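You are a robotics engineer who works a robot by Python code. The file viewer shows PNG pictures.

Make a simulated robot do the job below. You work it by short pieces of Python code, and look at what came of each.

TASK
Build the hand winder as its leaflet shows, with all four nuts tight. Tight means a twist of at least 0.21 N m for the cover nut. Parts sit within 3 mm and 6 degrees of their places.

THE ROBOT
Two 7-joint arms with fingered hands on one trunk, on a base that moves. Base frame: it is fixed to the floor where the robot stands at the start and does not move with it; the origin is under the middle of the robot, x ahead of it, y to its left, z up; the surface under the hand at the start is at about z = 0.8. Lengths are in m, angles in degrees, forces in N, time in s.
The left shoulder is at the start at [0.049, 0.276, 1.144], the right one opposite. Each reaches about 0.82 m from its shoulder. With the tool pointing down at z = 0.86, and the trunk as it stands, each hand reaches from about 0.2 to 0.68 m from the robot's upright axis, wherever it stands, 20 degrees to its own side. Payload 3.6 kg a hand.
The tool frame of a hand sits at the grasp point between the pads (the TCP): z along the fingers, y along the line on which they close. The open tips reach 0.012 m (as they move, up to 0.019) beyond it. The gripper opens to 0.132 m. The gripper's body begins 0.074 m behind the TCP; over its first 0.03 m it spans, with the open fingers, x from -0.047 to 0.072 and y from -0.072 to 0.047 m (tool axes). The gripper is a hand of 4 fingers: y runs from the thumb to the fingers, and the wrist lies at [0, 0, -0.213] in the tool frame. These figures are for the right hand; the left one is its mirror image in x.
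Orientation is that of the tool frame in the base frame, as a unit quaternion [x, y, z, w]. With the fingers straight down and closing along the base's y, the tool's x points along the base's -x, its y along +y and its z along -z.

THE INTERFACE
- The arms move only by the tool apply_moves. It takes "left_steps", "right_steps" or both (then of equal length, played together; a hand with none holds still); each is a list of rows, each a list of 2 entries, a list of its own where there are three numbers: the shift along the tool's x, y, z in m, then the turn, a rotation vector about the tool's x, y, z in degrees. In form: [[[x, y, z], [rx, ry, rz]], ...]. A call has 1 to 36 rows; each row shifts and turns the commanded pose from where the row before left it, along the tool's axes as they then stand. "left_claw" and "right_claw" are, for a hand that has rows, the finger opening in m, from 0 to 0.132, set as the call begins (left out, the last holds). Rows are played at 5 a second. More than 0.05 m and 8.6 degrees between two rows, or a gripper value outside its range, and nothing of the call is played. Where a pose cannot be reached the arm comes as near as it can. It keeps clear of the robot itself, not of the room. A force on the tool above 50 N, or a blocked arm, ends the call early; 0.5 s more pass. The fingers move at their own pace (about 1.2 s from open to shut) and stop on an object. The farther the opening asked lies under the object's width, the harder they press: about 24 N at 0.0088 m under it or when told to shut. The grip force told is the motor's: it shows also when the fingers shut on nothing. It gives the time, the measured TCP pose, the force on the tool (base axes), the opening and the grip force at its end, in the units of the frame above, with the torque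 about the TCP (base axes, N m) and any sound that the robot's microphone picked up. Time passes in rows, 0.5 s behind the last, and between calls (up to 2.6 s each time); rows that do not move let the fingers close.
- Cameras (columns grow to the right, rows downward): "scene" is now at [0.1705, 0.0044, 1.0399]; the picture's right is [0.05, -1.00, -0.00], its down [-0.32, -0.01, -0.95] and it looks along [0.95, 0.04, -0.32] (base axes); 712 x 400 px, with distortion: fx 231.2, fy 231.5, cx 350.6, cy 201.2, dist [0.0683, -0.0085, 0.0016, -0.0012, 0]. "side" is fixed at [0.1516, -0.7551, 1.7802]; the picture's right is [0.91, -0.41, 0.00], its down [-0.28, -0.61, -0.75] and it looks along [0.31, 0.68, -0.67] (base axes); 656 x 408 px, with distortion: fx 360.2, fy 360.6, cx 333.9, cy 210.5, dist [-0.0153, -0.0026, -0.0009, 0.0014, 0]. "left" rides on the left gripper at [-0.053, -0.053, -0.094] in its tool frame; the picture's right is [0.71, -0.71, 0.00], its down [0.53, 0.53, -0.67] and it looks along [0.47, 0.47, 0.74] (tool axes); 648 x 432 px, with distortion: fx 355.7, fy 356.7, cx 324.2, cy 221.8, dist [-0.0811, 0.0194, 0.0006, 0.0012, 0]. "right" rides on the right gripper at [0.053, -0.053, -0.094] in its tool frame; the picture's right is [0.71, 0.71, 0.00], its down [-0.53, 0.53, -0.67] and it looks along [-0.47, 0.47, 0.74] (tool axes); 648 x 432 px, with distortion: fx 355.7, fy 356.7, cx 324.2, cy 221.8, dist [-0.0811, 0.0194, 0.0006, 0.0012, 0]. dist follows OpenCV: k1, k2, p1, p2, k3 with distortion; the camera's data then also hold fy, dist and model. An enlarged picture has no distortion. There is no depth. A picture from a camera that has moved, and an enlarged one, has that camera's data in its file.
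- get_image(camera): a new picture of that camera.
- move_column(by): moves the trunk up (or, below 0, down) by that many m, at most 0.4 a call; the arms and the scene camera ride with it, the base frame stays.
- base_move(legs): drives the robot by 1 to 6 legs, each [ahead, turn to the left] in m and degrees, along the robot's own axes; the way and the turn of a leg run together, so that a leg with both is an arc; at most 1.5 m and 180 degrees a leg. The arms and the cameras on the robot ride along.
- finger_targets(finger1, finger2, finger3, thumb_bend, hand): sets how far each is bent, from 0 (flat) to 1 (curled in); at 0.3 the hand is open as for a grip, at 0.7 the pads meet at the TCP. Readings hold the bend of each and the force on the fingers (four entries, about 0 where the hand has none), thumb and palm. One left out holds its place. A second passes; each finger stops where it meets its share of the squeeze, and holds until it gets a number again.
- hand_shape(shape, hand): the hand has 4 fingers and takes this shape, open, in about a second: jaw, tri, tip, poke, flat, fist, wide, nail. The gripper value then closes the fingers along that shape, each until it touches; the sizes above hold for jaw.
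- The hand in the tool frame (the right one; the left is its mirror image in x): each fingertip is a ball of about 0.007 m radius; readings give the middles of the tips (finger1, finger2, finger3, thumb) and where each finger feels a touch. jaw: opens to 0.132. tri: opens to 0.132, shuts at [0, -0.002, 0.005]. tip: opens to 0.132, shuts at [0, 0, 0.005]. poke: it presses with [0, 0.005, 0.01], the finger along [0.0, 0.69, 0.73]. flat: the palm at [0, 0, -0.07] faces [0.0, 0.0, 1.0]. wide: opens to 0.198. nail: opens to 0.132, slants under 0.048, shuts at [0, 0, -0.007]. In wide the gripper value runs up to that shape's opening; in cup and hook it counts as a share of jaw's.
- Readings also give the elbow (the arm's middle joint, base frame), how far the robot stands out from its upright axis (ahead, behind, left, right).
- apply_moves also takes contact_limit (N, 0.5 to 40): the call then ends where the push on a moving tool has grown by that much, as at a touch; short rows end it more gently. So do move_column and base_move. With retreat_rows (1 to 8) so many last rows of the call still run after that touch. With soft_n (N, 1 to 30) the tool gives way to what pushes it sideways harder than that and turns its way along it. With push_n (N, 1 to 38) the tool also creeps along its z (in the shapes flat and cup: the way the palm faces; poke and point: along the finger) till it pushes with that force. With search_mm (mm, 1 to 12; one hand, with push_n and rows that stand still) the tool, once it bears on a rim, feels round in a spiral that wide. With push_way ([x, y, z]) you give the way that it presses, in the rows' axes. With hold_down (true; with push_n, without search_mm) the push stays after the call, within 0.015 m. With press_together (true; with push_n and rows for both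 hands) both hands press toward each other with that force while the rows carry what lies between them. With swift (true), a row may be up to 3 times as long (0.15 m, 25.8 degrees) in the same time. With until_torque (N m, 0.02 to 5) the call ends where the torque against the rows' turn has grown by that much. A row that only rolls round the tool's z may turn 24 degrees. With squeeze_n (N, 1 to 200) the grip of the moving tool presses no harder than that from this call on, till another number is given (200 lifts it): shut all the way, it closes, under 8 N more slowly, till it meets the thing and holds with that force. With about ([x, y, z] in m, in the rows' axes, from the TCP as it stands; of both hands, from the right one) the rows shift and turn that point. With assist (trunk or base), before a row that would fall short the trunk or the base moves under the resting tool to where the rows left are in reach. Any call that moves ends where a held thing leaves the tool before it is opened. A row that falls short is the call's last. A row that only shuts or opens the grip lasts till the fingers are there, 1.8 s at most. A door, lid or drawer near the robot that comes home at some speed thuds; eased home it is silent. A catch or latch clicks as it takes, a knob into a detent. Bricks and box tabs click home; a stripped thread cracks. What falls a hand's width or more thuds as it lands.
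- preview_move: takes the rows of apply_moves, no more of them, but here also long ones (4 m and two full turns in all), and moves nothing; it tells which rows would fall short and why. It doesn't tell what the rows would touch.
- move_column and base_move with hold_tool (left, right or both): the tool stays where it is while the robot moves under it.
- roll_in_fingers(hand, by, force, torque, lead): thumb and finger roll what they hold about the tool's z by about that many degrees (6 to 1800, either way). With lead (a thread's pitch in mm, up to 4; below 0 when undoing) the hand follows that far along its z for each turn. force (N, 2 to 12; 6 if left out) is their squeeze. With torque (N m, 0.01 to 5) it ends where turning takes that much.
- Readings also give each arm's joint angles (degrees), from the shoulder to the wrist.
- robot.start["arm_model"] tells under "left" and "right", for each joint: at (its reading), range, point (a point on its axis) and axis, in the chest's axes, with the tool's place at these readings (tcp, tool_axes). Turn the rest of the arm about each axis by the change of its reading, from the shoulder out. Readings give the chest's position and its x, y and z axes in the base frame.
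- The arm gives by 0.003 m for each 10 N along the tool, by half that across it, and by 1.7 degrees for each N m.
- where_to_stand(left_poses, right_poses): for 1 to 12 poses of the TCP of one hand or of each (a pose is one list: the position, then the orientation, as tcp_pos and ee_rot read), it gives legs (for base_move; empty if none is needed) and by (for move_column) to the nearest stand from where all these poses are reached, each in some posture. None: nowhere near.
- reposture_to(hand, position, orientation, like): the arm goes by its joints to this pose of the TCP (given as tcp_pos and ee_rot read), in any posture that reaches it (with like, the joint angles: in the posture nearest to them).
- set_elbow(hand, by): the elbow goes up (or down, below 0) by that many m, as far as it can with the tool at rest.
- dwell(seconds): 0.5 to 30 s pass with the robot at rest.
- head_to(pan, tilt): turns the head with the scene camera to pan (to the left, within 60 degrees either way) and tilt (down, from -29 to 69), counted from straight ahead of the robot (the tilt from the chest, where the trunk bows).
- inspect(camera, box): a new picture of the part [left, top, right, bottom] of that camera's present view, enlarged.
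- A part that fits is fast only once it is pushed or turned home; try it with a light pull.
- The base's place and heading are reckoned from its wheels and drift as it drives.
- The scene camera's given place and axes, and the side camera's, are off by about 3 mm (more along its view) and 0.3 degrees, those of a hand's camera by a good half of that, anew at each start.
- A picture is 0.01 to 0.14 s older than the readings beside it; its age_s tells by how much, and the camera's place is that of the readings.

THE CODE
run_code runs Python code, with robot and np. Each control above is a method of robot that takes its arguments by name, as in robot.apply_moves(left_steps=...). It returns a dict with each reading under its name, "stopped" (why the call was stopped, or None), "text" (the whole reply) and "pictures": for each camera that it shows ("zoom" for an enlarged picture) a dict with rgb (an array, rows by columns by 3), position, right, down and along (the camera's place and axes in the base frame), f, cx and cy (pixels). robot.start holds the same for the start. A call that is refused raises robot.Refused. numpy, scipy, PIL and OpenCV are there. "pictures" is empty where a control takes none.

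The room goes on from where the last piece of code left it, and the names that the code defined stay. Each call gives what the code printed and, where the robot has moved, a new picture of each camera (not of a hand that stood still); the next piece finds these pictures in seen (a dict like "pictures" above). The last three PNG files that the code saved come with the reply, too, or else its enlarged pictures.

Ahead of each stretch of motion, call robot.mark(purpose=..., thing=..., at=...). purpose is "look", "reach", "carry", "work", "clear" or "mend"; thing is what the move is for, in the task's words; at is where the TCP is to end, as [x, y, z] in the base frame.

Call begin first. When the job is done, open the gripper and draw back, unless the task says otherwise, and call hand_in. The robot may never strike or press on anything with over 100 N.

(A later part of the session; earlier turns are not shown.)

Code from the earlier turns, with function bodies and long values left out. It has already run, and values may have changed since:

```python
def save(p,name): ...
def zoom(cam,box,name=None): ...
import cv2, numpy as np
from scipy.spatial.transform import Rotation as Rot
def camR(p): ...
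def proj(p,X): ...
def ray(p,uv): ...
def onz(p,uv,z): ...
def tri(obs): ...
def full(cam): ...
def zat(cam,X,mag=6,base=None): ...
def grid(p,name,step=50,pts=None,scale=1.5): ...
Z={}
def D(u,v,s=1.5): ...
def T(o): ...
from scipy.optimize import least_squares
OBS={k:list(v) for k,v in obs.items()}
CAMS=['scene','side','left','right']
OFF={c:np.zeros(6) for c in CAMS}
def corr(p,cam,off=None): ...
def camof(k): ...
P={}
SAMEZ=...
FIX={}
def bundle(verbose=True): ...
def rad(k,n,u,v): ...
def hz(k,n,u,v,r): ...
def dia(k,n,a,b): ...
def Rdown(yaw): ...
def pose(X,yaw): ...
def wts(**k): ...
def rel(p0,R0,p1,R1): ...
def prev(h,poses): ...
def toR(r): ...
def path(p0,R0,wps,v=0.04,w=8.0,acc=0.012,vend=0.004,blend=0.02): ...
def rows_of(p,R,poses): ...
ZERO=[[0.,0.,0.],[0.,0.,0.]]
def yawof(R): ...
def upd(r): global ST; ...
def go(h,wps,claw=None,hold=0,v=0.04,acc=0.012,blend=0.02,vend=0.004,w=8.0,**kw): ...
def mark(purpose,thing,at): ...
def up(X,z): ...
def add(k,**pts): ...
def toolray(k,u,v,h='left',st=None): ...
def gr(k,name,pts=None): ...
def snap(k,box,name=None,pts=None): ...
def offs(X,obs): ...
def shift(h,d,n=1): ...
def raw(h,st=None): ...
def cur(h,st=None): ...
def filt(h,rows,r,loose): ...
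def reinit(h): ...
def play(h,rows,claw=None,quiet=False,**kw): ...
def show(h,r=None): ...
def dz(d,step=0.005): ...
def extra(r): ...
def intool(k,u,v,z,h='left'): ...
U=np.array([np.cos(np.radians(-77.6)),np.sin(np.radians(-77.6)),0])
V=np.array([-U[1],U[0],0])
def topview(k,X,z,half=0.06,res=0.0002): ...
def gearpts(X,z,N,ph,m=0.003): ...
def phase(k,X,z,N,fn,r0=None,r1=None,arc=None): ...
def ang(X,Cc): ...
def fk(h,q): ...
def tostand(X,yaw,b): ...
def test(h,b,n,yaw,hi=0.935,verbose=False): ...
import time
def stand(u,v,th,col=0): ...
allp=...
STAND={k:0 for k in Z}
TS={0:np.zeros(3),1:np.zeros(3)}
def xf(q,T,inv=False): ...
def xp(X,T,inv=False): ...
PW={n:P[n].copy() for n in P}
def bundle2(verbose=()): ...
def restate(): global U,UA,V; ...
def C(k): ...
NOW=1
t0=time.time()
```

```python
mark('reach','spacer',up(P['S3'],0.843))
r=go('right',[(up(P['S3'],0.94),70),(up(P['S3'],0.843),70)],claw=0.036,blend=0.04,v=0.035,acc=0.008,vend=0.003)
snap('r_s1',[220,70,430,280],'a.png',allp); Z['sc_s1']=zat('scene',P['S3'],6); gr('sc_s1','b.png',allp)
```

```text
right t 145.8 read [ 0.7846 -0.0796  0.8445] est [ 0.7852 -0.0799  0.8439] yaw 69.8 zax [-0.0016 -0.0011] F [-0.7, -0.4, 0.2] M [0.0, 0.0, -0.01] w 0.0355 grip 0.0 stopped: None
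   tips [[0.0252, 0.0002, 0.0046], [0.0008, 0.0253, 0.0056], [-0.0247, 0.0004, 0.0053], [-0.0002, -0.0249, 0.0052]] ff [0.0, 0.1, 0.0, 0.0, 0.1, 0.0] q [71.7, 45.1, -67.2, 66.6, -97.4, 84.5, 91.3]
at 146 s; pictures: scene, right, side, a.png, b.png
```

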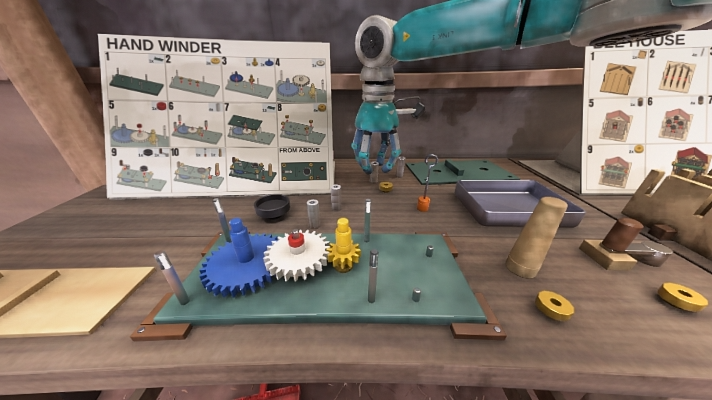

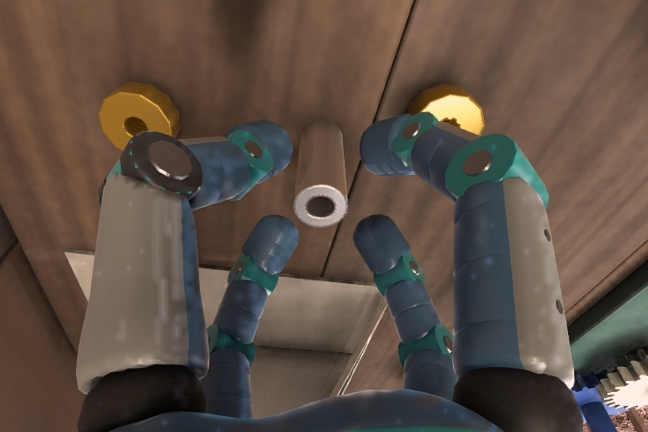

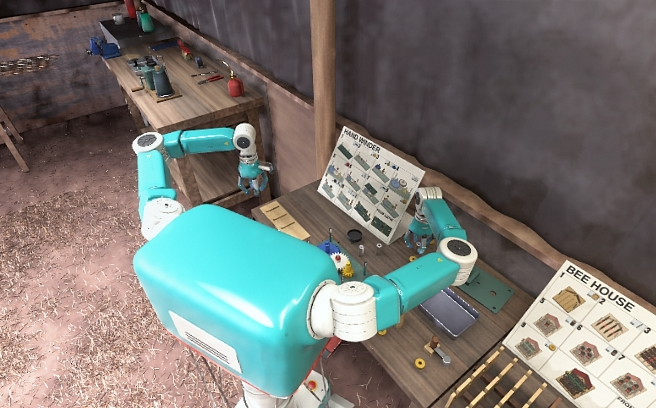

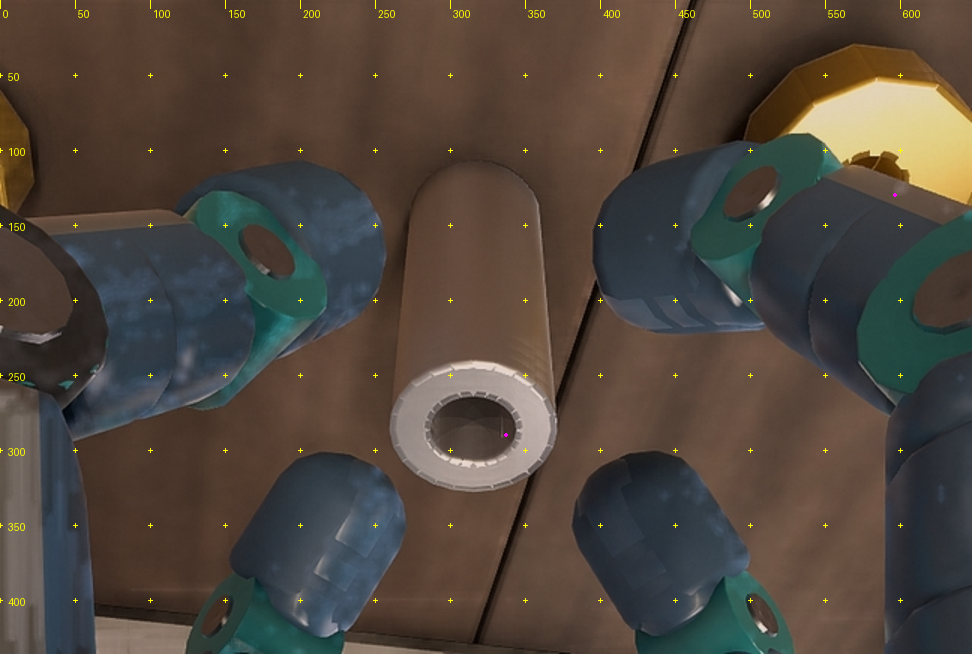

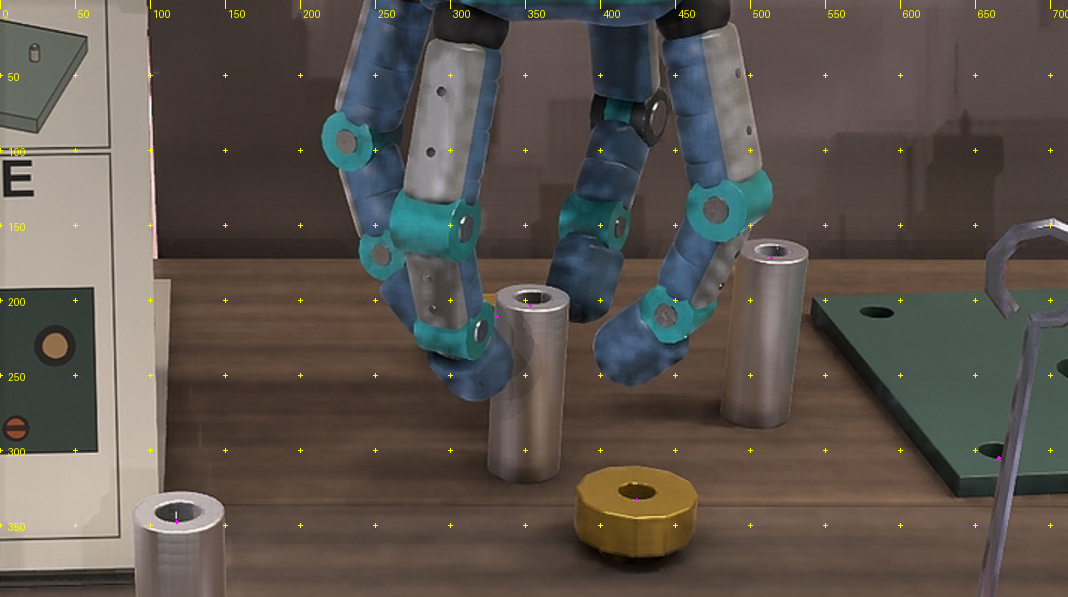

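```python
t,X=intool('r_s1',473,430,0.8464,'right'); print(t,X)
r=play('right',[[[-0.0003,-0.0011,0.0003],[0,0,0]]]*2+[ZERO],claw=0.024)
snap('r_s2',[220,70,430,280],'a.png')
r=play('right',[ZERO]*4,claw=0.0,squeeze_n=7)
snap('r_s3',[220,70,430,280],'b.png'); Z['sc_s3']=zat('scene',P['S3'],6); gr('sc_s3','c.png',allp)
```

```text
[ 0.0003 -0.0011 -0.0025] [ 0.7861 -0.0806  0.8464]
right t 146.9 read [ 0.7876 -0.0812  0.8438] est [ 0.7875 -0.0805  0.8435] yaw 69.8 zax [-0.0016 -0.0011] F [0.0, 0.2, -0.7] M [0.03, -0.02, -0.02] w 0.0231 grip 0.1 stopped: None
   tips [[0.0175, -0.0002, 0.0055], [-0.0003, 0.0186, 0.0048], [-0.0177, -0.0002, 0.0048], [-0.0001, -0.018, 0.0053]] ff [0.1, 0.0, 0.0, 0.0, 0.0, 0.1] q [71.8, 44.9, -67.2, 65.9, -97.4, 84.4, 90.8]
right t 148.4 read [ 0.7876 -0.0811  0.8439] est [ 0.7875 -0.0807  0.8436] yaw 69.8 zax [-0.0016 -0.0011] F [0.0, 0.0, 0.2] M [0.04, -0.01, 0.0] w 0.013 grip 7.2 stopped: None
   tips [[0.0136, -0.0001, 0.0048], [0.0007, 0.0123, 0.0058], [-0.0121, -0.0005, 0.0043], [0.0003, -0.0127, 0.005]] ff [6.4, 6.7, 6.4, 0.0, 6.5, 0.0] q [71.8, 44.9, -67.2, 65.9, -97.4, 84.4, 90.8]
at 148 s; pictures: scene, right, side, a.png, b.png, c.png
```

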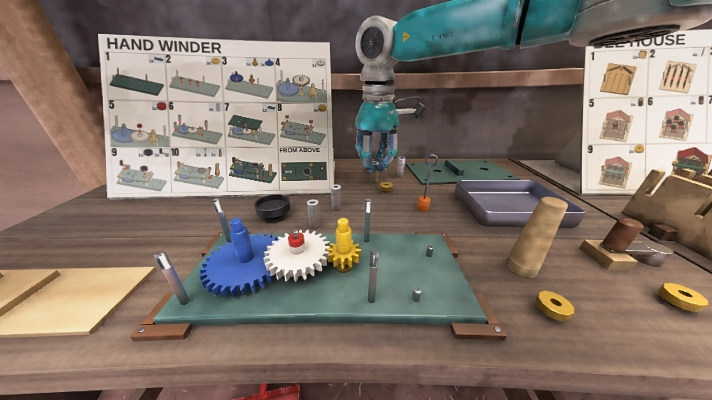

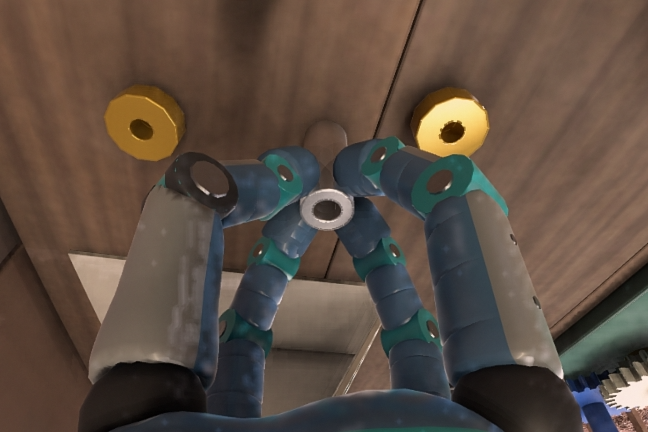

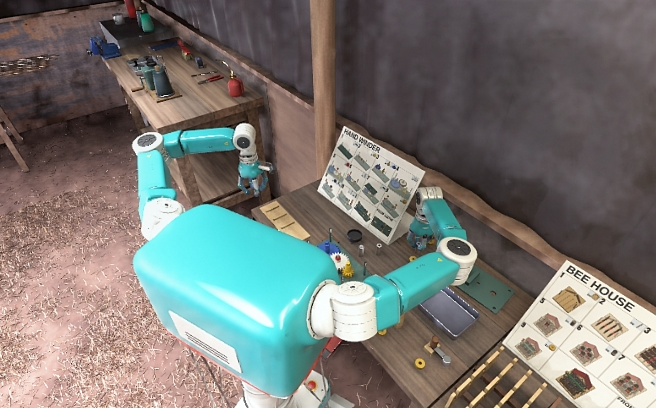

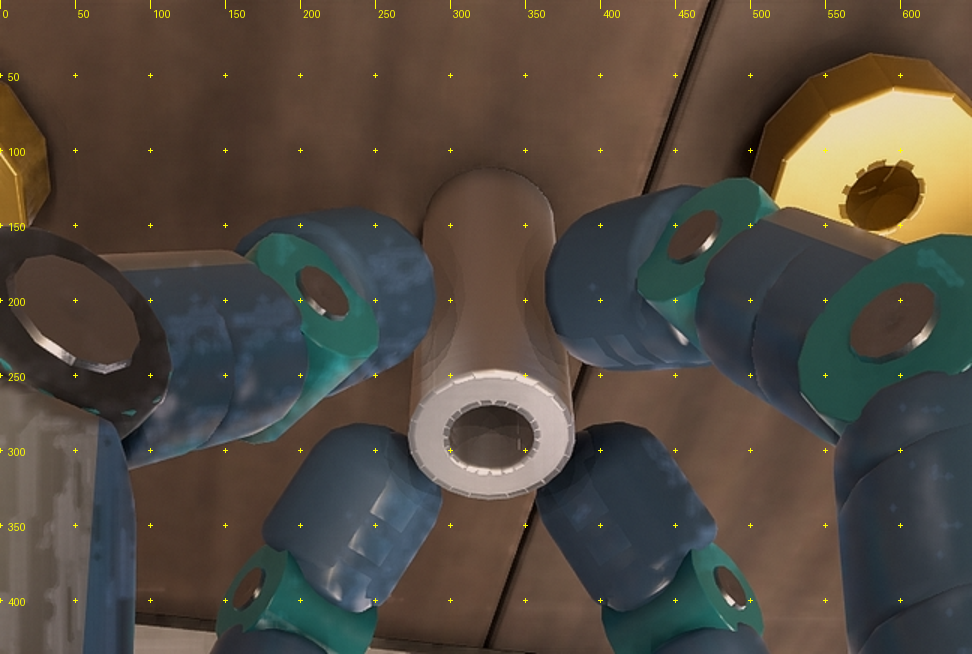

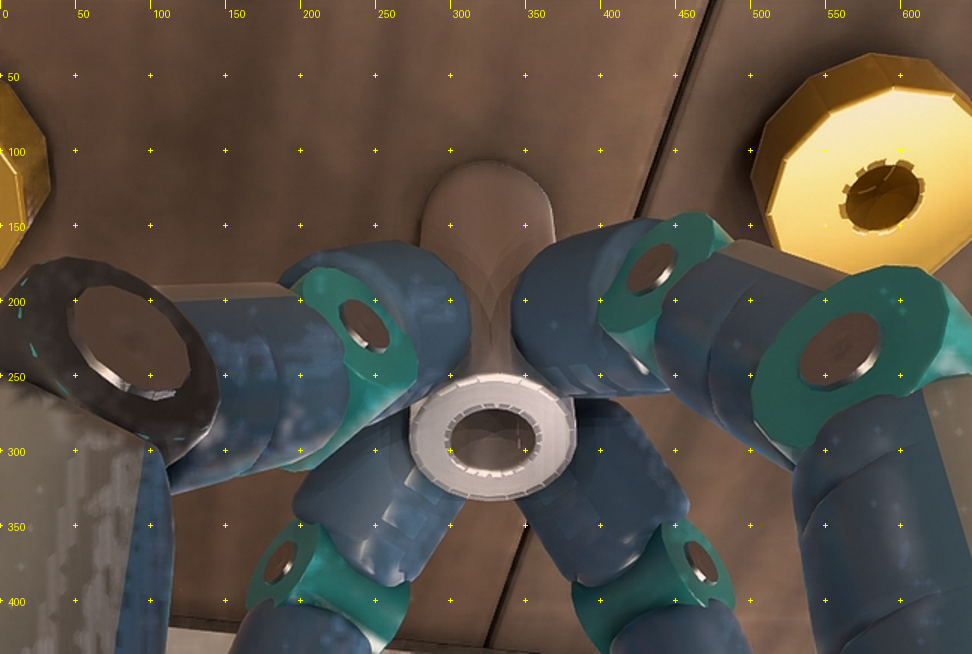

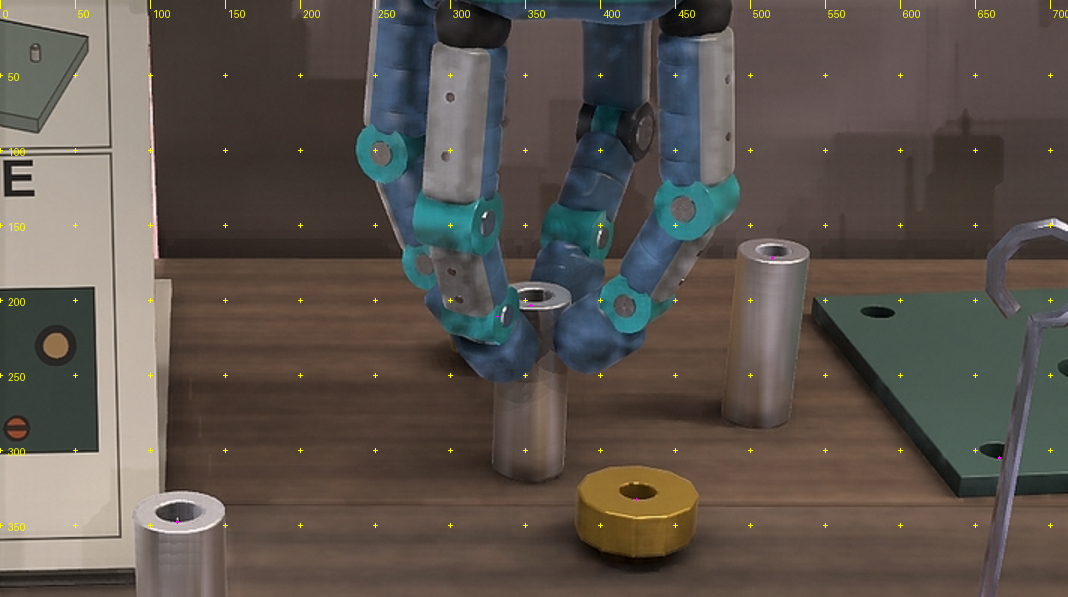

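```python
snap('r_s4',[90,60,510,200],'c.png',allp)
p,R=cur('right')
mark('carry','spacer',up(P['PNL'],0.858))
r=go('right',[(up(p,0.945),R),(up([0.70,-0.07],0.945),75),(up(P['PNL'],0.945),92),(up(P['PNL'],0.931),92)],blend=0.02,v=0.035,acc=0.006,vend=0.003)
snap('r_t1',[220,40,430,260],'a.png',[P['PNL']]); Z['sc_t1']=zat('scene',P['PNL']+[0,0,0.01],4); gr('sc_t1','b.png',[P['PNL']])
```

```text
right t 153.3 read [0.4283 0.0676 0.9318] est [0.4278 0.0679 0.9316] yaw 91.6 zax [-0.0042 -0.0043] F [0.4, -0.5, 0.2] M [0.0, -0.01, 0.0] w 0.0124 grip 6.4 stopped: None
   tips [[0.0136, -0.0001, 0.0048], [0.0, 0.0123, 0.0051], [-0.0121, -0.0005, 0.0043], [0.0003, -0.0127, 0.005]] ff [6.1, 7.0, 6.1, 0.0, 5.9, 0.0] q [89.0, 14.6, -68.8, 90.5, -93.5, 94.1, 127.2]
at 153 s; pictures: scene, right, side, c.png, a.png, b.png
```

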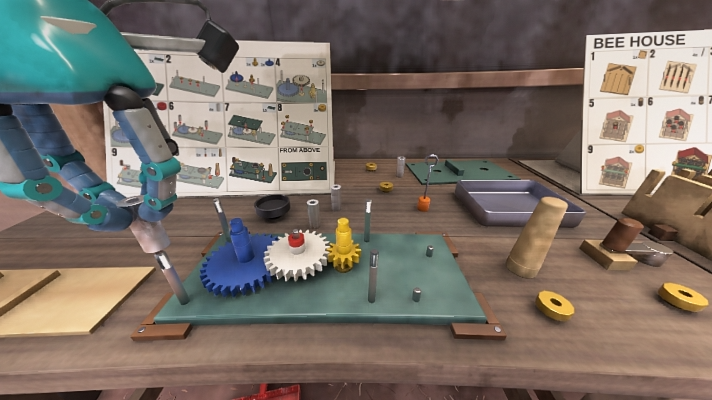

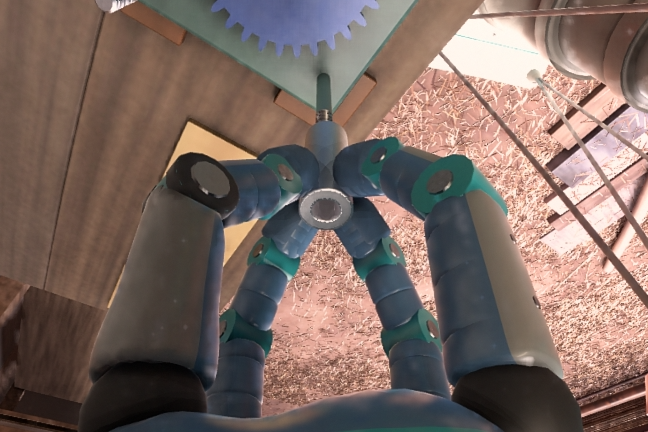

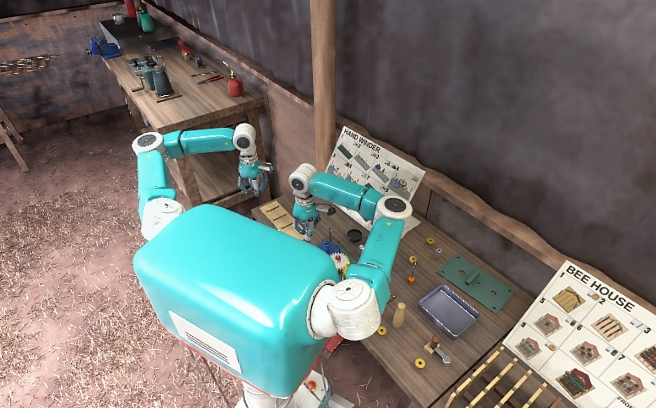

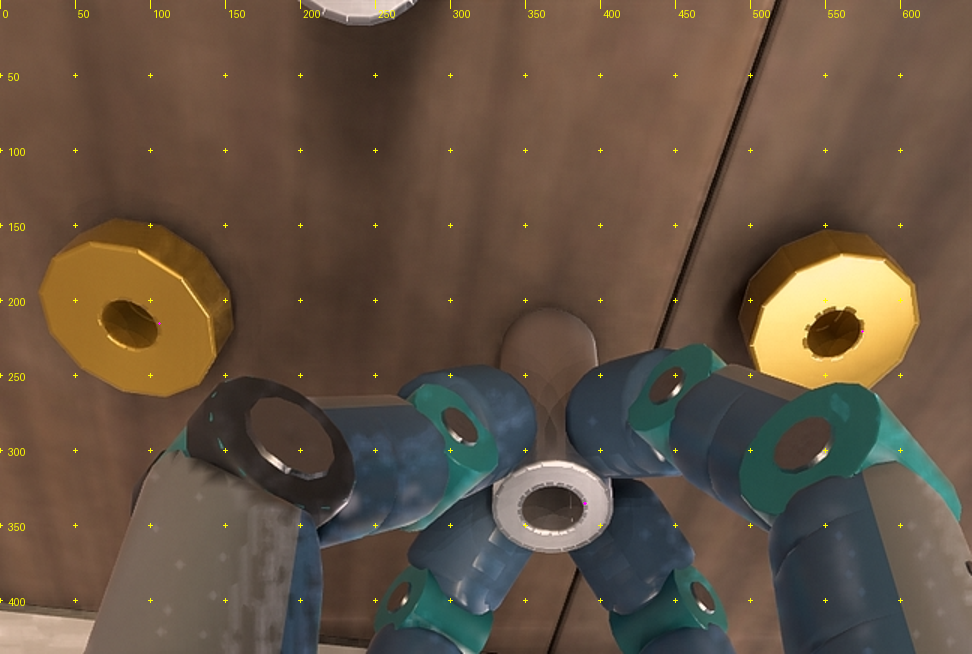

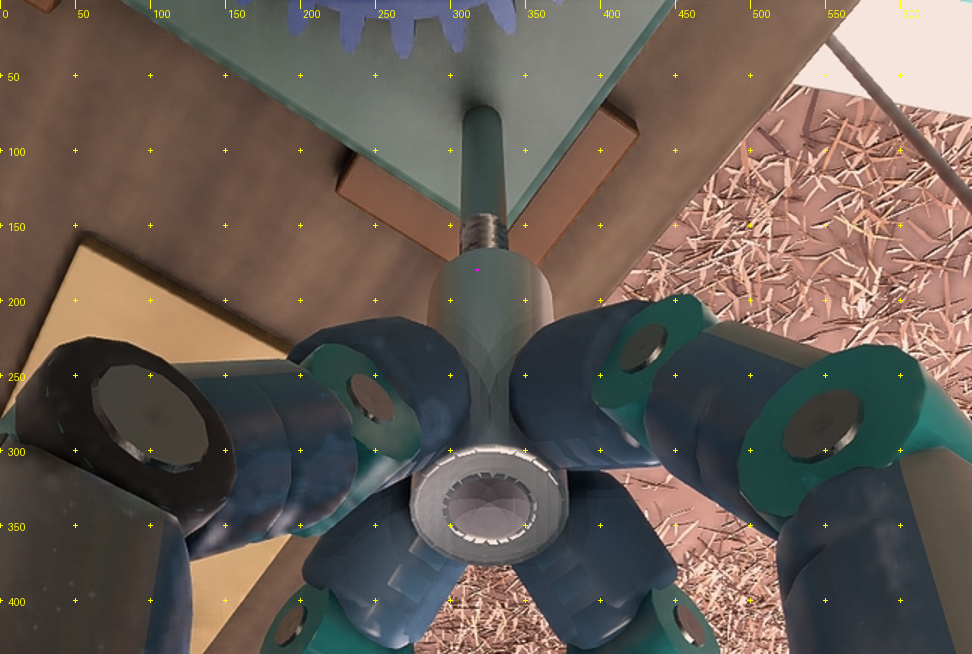

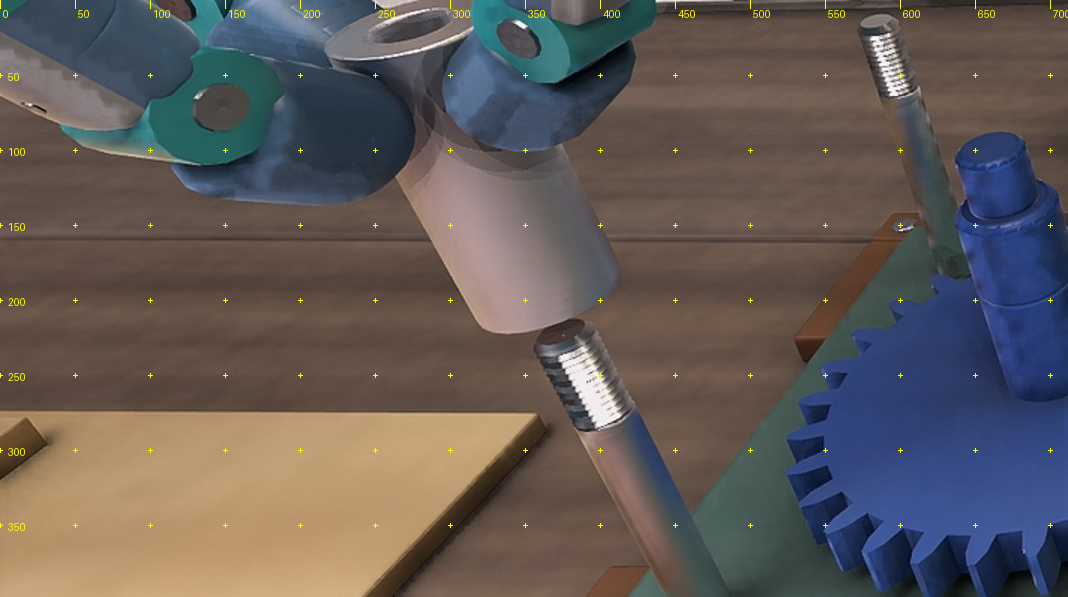

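```python
def azdir(q,a):
    a=np.atleast_2d(a); h=0
    for x in a:
        o,d=ray(q,D(*x)); h=h+d[:2]/np.linalg.norm(d[:2])
    return o,h/np.linalg.norm(h)
def offs(X,obs):
    A=[];b=[]
    for k,a,t in obs:
        q=C(k); o,h1=azdir(q,a); 
        h2=azdir(q,t)[1] if t is not None else (np.array(X)-o)[:2]/np.linalg.norm((np.array(X)-o)[:2])
        L=np.linalg.norm((np.array(X)-o)[:2]); n=np.array([-h1[1],h1[0]]); dist=np.linalg.norm(np.array(X)-o); wgt=1/np.hypot(0.1e-3,1.2*dist/q['f'])
        A.append(n*wgt); b.append(L*(n@h2)*wgt); print('   ',k,'n',n,'mm %.2f'%(1000*L*(n@h2)))
    s=np.linalg.lstsq(np.array(A),np.array(b),rcond=None)[0]; print('    shift mm',s*1000); return np.r_[s,0]
dl=offs(P['PNL'],[('r_t1',[(428,312),(552,312)],[(460,230),(508,230)]),('sc_t1',[(472,310),(612,255)],[(580,434),(638,413)])])
r=play('right',shift('right',dl)+dz(0.004,0.004)+dz(0.009,0.003)+dz(0.056,0.005)+dz(0.008,0.002),contact_limit=4)
snap('r_t2',[220,40,430,260],'a.png'); Z['sc_t2']=zat('scene',P['PNL']-[0,0,0.03],3); gr('sc_t2','b.png')
```

```text
r_t1 n [-0.6713 -0.7412] mm -0.68
    sc_t1 n [-0.8531  0.5218] mm 0.87
    shift mm [-0.2934  1.1817]
   >> stopped in row 21 (right hand): the force on the tool changed by as much as was asked; the commanded pose now lies on the row's line, as far along as the tool got
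right t 158.2 read [0.4281 0.0689 0.8577] est [0.4277 0.0689 0.8577] yaw 91.6 zax [-0.0056 -0.0029] F [0.3, 0.3, 1.9] M [0.03, 0.03, 0.03] w 0.0135 grip 7.2 stopped: stopped in row 21 (right hand): the force on the tool changed by as much as was asked; the commanded pose now lies on the row's line, as far along as the tool got
   tips [[0.0136, -0.0001, 0.0048], [0.0, 0.0139, 0.0043], [-0.0121, -0.0005, 0.0043], [0.0003, -0.0127, 0.005]] ff [6.2, 6.7, 6.9, 0.0, 6.7, 0.0] q [82.8, 12.4, -75.2, 88.2, -100.0, 87.8, 125.8]
at 158 s; pictures: scene, right, side, a.png, b.png
```

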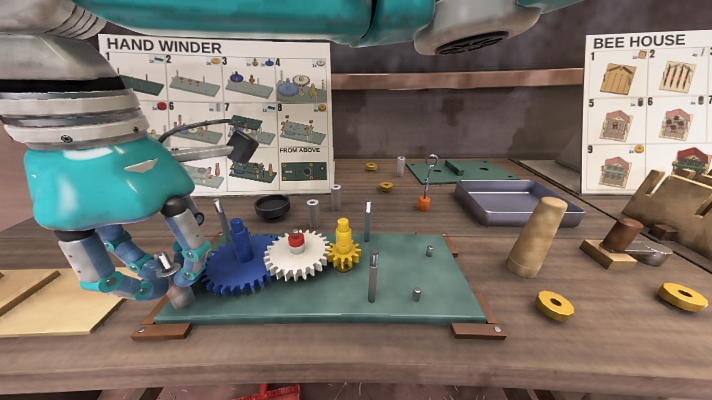

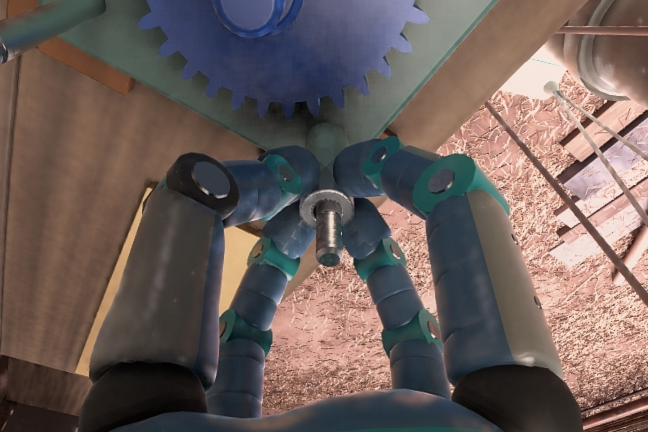

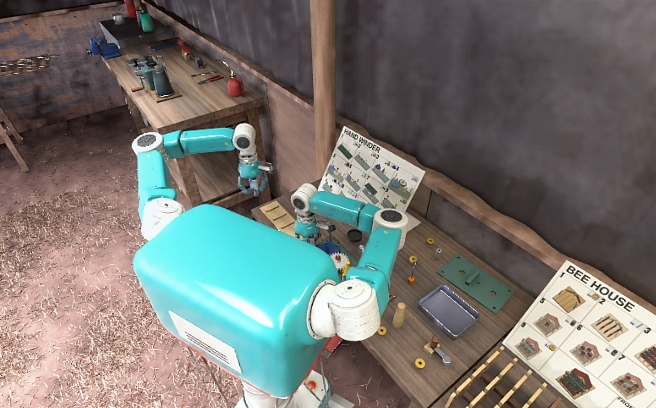

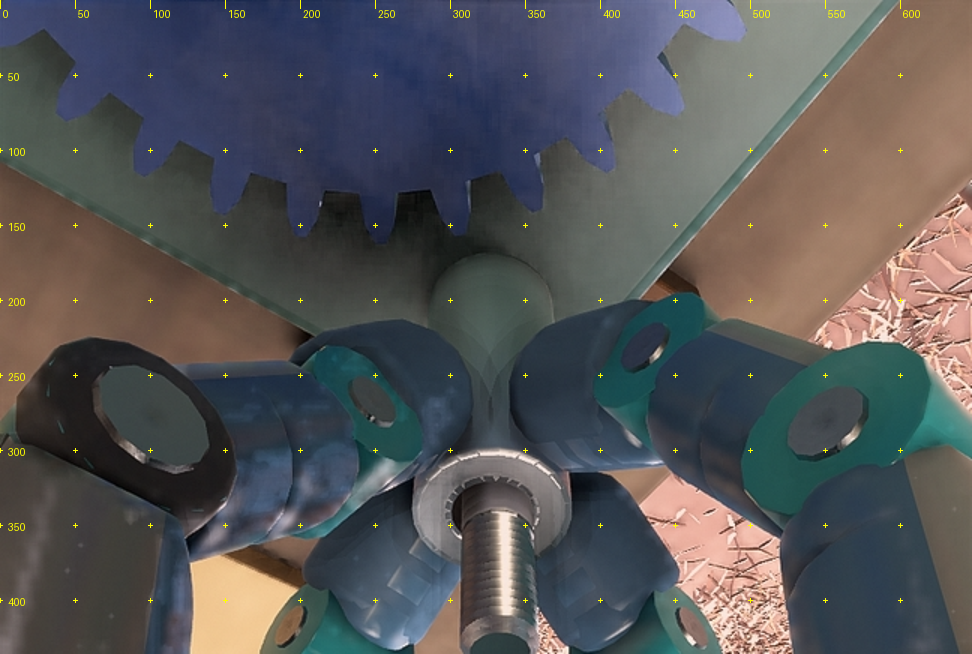

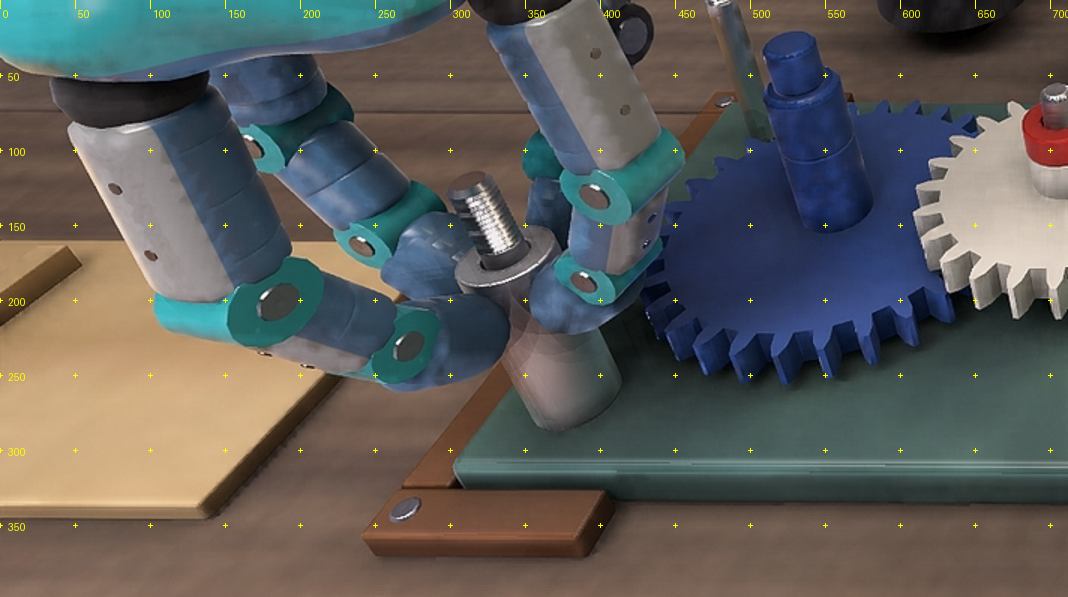

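```python
add('r_s1',S3=(473,430)); add('r_s4',N1=(130,325),N2=(834,333)); add('sc_s1',S3=(533,297),S4=(774,250),N2=(637,491),S2=(179,512),HFL=(876,312))
bundle2(['S1','S2','S4','N1','N2','PNL','PFL'])
def toolpt(k,u,v,zt,h):
    "point at tool height zt, from the hand picture alone"
    q=corr(Z[k],h); q0=Z[k]; m=np.array([0.053 if h=='right' else -0.053,-0.053,-0.094]); s=1 if h=='right' else -1
    Rt=np.array([[0.7071,0.7071*s,0],[-0.5255*s,0.5255,0.6691*-1],[-0.4731*s,0.4731,0.7431]])  # camera axes in the tool frame
    R0=camR(q0); o,d=ray(q,D(u,v)); ot=m+(R0@(o-q0['position']))@Rt; dt=(R0@d)@Rt
    return ot+dt*(zt-ot[2])/dt[2]
print('centred spacer reads',toolpt('r_s2',492,437,-0.0028,'right'),toolpt('r_s3',493,440,-0.0028,'right'),'left hub',toolpt('l_m2',487,479,0.0016,'left'))
p,R=cur('right')
mark('clear','spacer',up(p,0.91))
r=play('right',[ZERO]*2,claw=0.033,quiet=True)
mark('reach','spacer',up(P['S1'],0.843))
r=go('right',[(up(p,0.915),R),(up(P['S1'],0.915),80),(up(P['S1'],0.8435),80)],blend=0.02,v=0.04,acc=0.008,vend=0.003)
snap('r_u1',[220,70,430,280],'a.png',[P['S1']])
```

```text
scene [ 0.61  0.17 -4.43] [-0.035 -0.068  0.054] sd [0.9 1.1 0.9]
side [-1.27 -0.46  1.8 ] [ 0.155 -0.192  0.175] sd [1.6 1.6 2.5]
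left [ 0.52  0.66 -0.83] [-0.153 -0.053 -0.121] sd [0.7 0.8 1.2]
right [-0.25 -0.3   3.02] [ 0.007 -0.001  0.144] sd [0.8 0.8 1.3]
stand 1 [-4.2367 -2.6676] 0.17205402656883784
rms mm 0.2323492720249545
[('PFR', 'sc_r1', array([ 0.07, -0.69]))]
U azimuth -77.89736051030029
S1 [ 0.5953 -0.0073  0.8466]
S2 [ 0.6557 -0.0281  0.8466]
S4 [ 0.8319 -0.1356  0.8467]
N1 [ 0.8545 -0.0632  0.8162]
N2 [ 0.7476 -0.1107  0.8161]
PNL [0.4261 0.0689 0.8808]
PFL [0.52   0.0893 0.8808]
centred spacer reads [-0.0005  0.0013 -0.0028] [-0.0007  0.0017 -0.0028] left hub [0.0011 0.0002 0.0016]
right t 162.7 read [ 0.5955 -0.0081  0.8426] est [ 0.5954 -0.0077  0.843 ] yaw 80.3 zax [0.0002 0.0028] F [0.3, 0.8, -0.4] M [0.02, -0.01, 0.02] w 0.0331 grip 0.2 stopped: None
   tips [[0.0235, -0.0002, 0.005], [0.0003, 0.0235, 0.0053], [-0.0232, -0.0002, 0.0051], [0.0002, -0.0226, 0.005]] ff [0.1, 0.0, 0.1, 0.0, 0.1, 0.0] q [74.8, 35.8, -72.7, 92.2, -100.4, 85.5, 116.5]
at 163 s; pictures: scene, right, side, a.png
```

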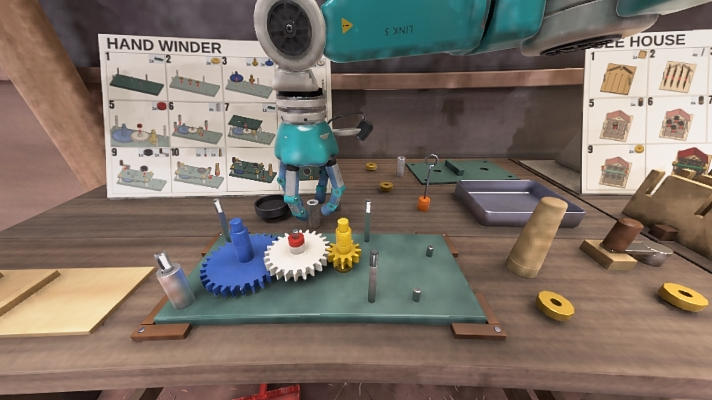

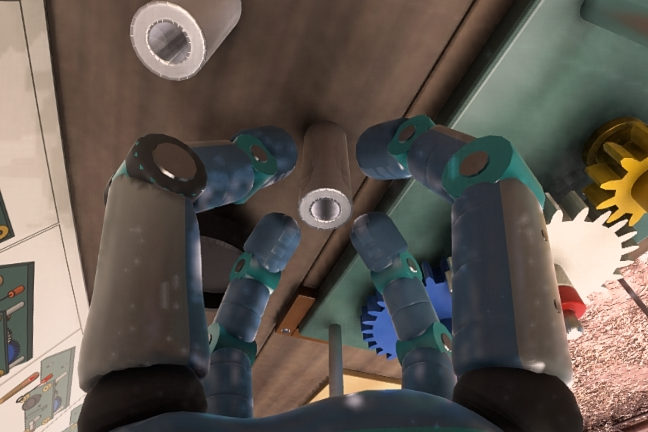

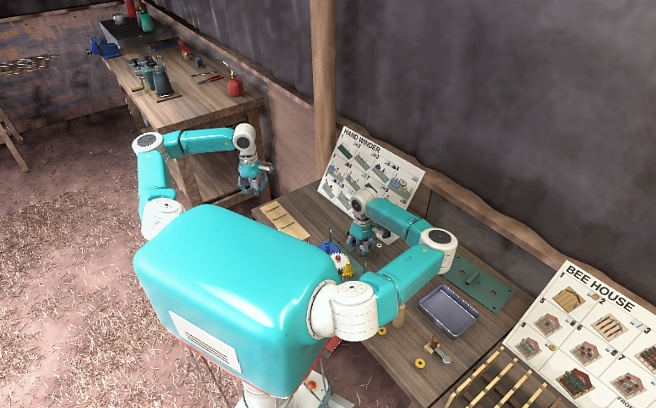

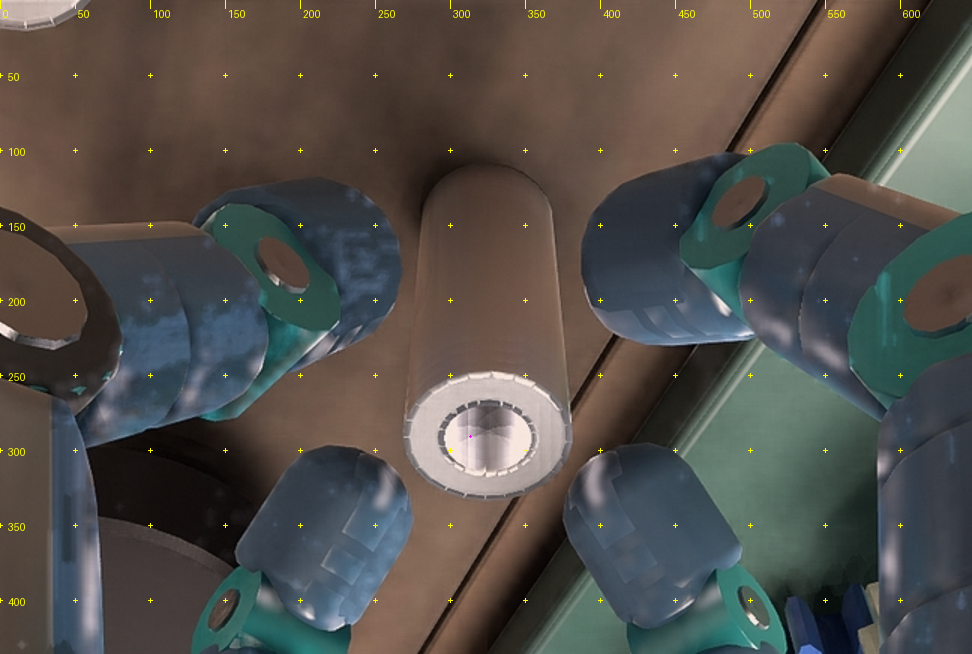

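```python
def grip(h,pre=0.024,sq=7,shiftt=None):
    rows=[[[float(shiftt[0]/2),float(shiftt[1]/2),0.],[0.,0.,0.]]]*2+[ZERO] if shiftt is not None else [ZERO]*2
    play(h,rows,claw=pre,quiet=True); return play(h,[ZERO]*4,claw=0.0,squeeze_n=sq)
r=grip('right')
p,R=cur('right')
mark('carry','spacer',up(P['PFL'],0.858))
tg=P['PFL']+[0.001,0,0]
r=go('right',[(up(p,0.945),R),(up(tg,0.945),88),(up(tg,0.931),88)],blend=0.02,v=0.03,acc=0.006,vend=0.003)
snap('r_u2',[220,40,430,260],'a.png',[P['PFL']]); Z['sc_u2']=zat('scene',P['PFL']+[0,0,0.01],5); gr('sc_u2','b.png',[P['PFL']])
```

```text
right t 165.8 read [ 0.5953 -0.0079  0.8427] est [ 0.5954 -0.0078  0.8429] yaw 80.3 zax [-0.0011  0.0043] F [0.1, -0.1, -1.3] M [-0.01, -0.03, -0.05] w 0.0103 grip 7.3 stopped: None
   tips [[0.0129, -0.0008, 0.0046], [-0.0001, 0.014, 0.0055], [-0.0117, 0.0001, 0.0056], [0.0001, -0.0121, 0.0058]] ff [6.3, 6.9, 6.4, 0.0, 7.2, 0.0] q [74.8, 35.8, -72.7, 92.2, -100.4, 85.4, 116.5]
right t 169.1 read [0.5213 0.0902 0.93  ] est [0.5211 0.0897 0.9306] yaw 88.2 zax [0.0014 0.0014] F [0.6, 0.4, 0.6] M [-0.01, 0.04, 0.0] w 0.0108 grip 6.3 stopped: None
   tips [[0.0129, -0.0008, 0.0046], [-0.0001, 0.014, 0.0055], [-0.0117, 0.0001, 0.0056], [0.0001, -0.0121, 0.0058]] ff [6.3, 7.0, 6.2, 0.0, 7.6, 0.0] q [89.1, 18.3, -69.7, 76.6, -93.4, 92.4, 113.4]
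at 169 s; pictures: scene, right, side, a.png, b.png
```

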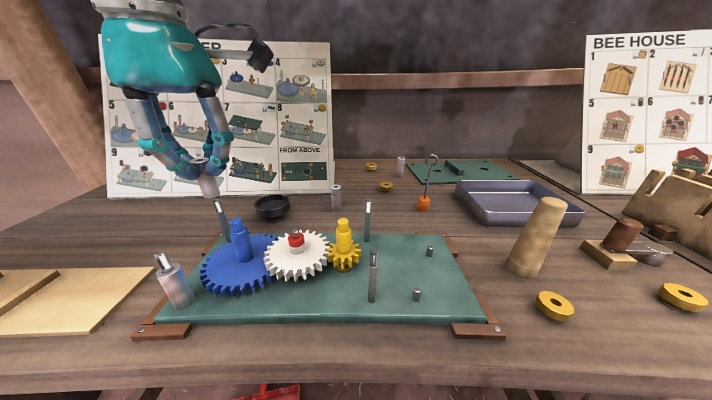

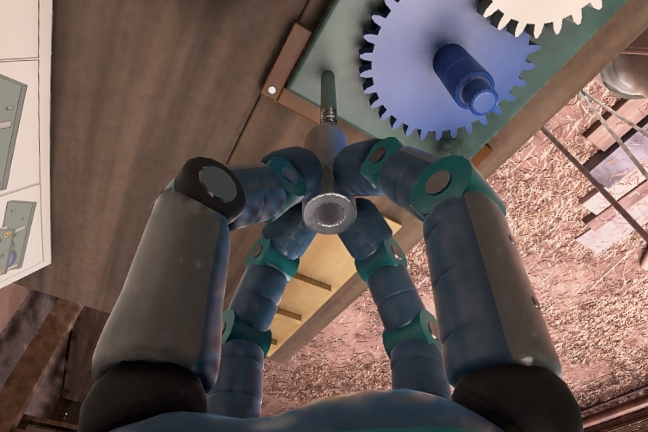

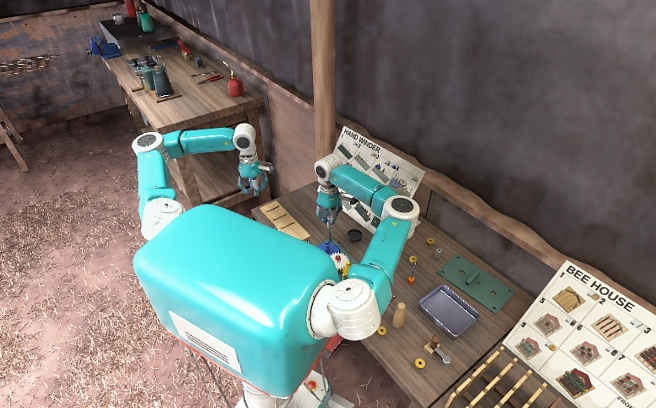

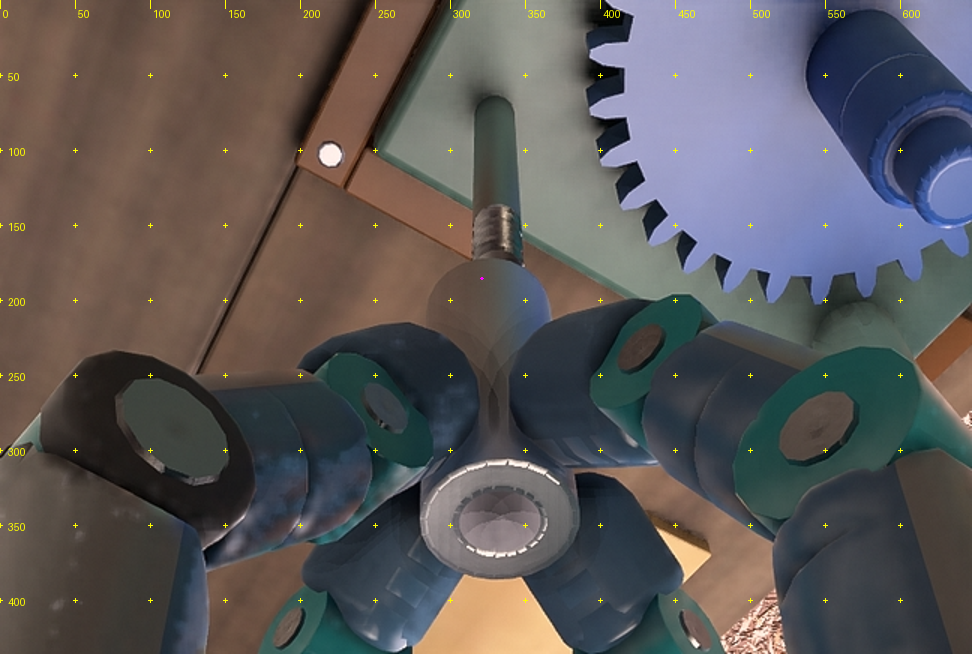

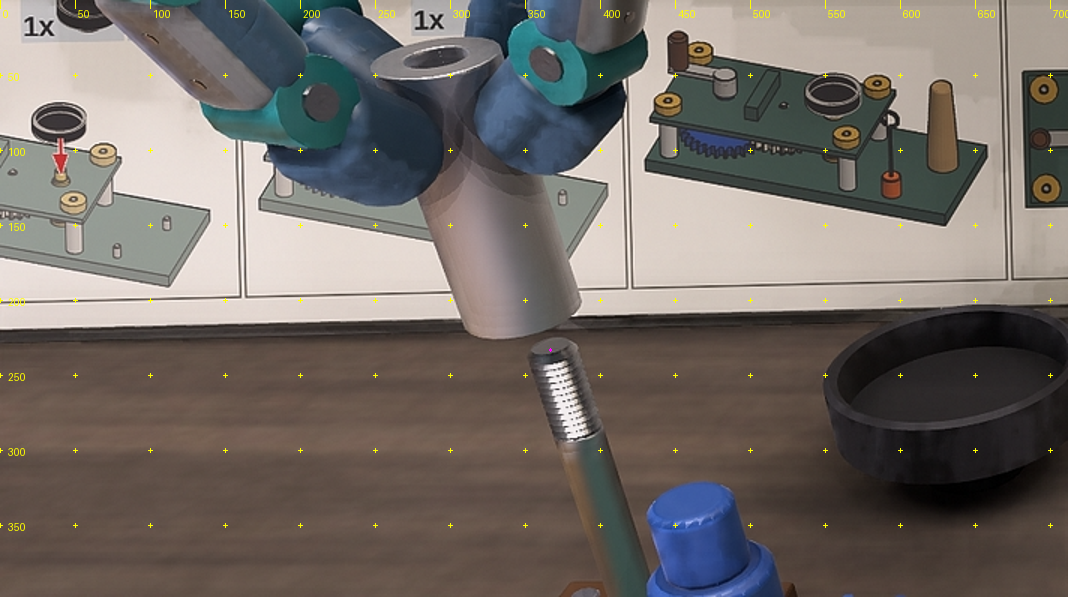

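```python
dl=offs(P['PFL'],[('r_u2',[(427,318),(551,318)],[(472,245),(523,245)]),('sc_u2',[(461,316),(578,290)],[(559,447),(604,433)])])
def slide(h,dl,gap,length,lim=4):
    return play(h,shift(h,dl*0.6)+[[[float(x) for x in cur(h)[1].inv().apply(dl*0.4)+[0,0,gap]],[0.,0.,0.]]]+dz(0.009,0.003)+dz(length,0.005)+dz(0.008,0.002),contact_limit=lim)
r=slide('right',dl,0.003,0.056)
snap('r_u3',[220,40,430,260],'a.png'); Z['sc_u3']=zat('scene',P['PFL']-[0,0,0.03],4); gr('sc_u3','b.png')
```

```text
r_u2 n [-0.721 -0.693] mm 1.45
    sc_u2 n [-0.7223  0.6916] mm -2.28
    shift mm [ 0.5752 -2.6926]
right t 173.5 read [0.5221 0.0874 0.8553] est [0.5218 0.0871 0.8548] yaw 88.2 zax [0.0029 0.0028] F [0.6, 1.6, 0.9] M [0.04, -0.02, 0.01] w 0.0111 grip 7.1 stopped: None
   tips [[0.0129, -0.0008, 0.0046], [-0.0001, 0.014, 0.0055], [-0.0137, 0.0002, 0.0053], [-0.0002, -0.0115, 0.0053]] ff [6.5, 7.0, 6.7, 0.0, 7.8, 0.0] q [82.9, 16.6, -74.5, 75.5, -98.5, 86.0, 112.7]
at 174 s; pictures: scene, right, side, a.png, b.png
```

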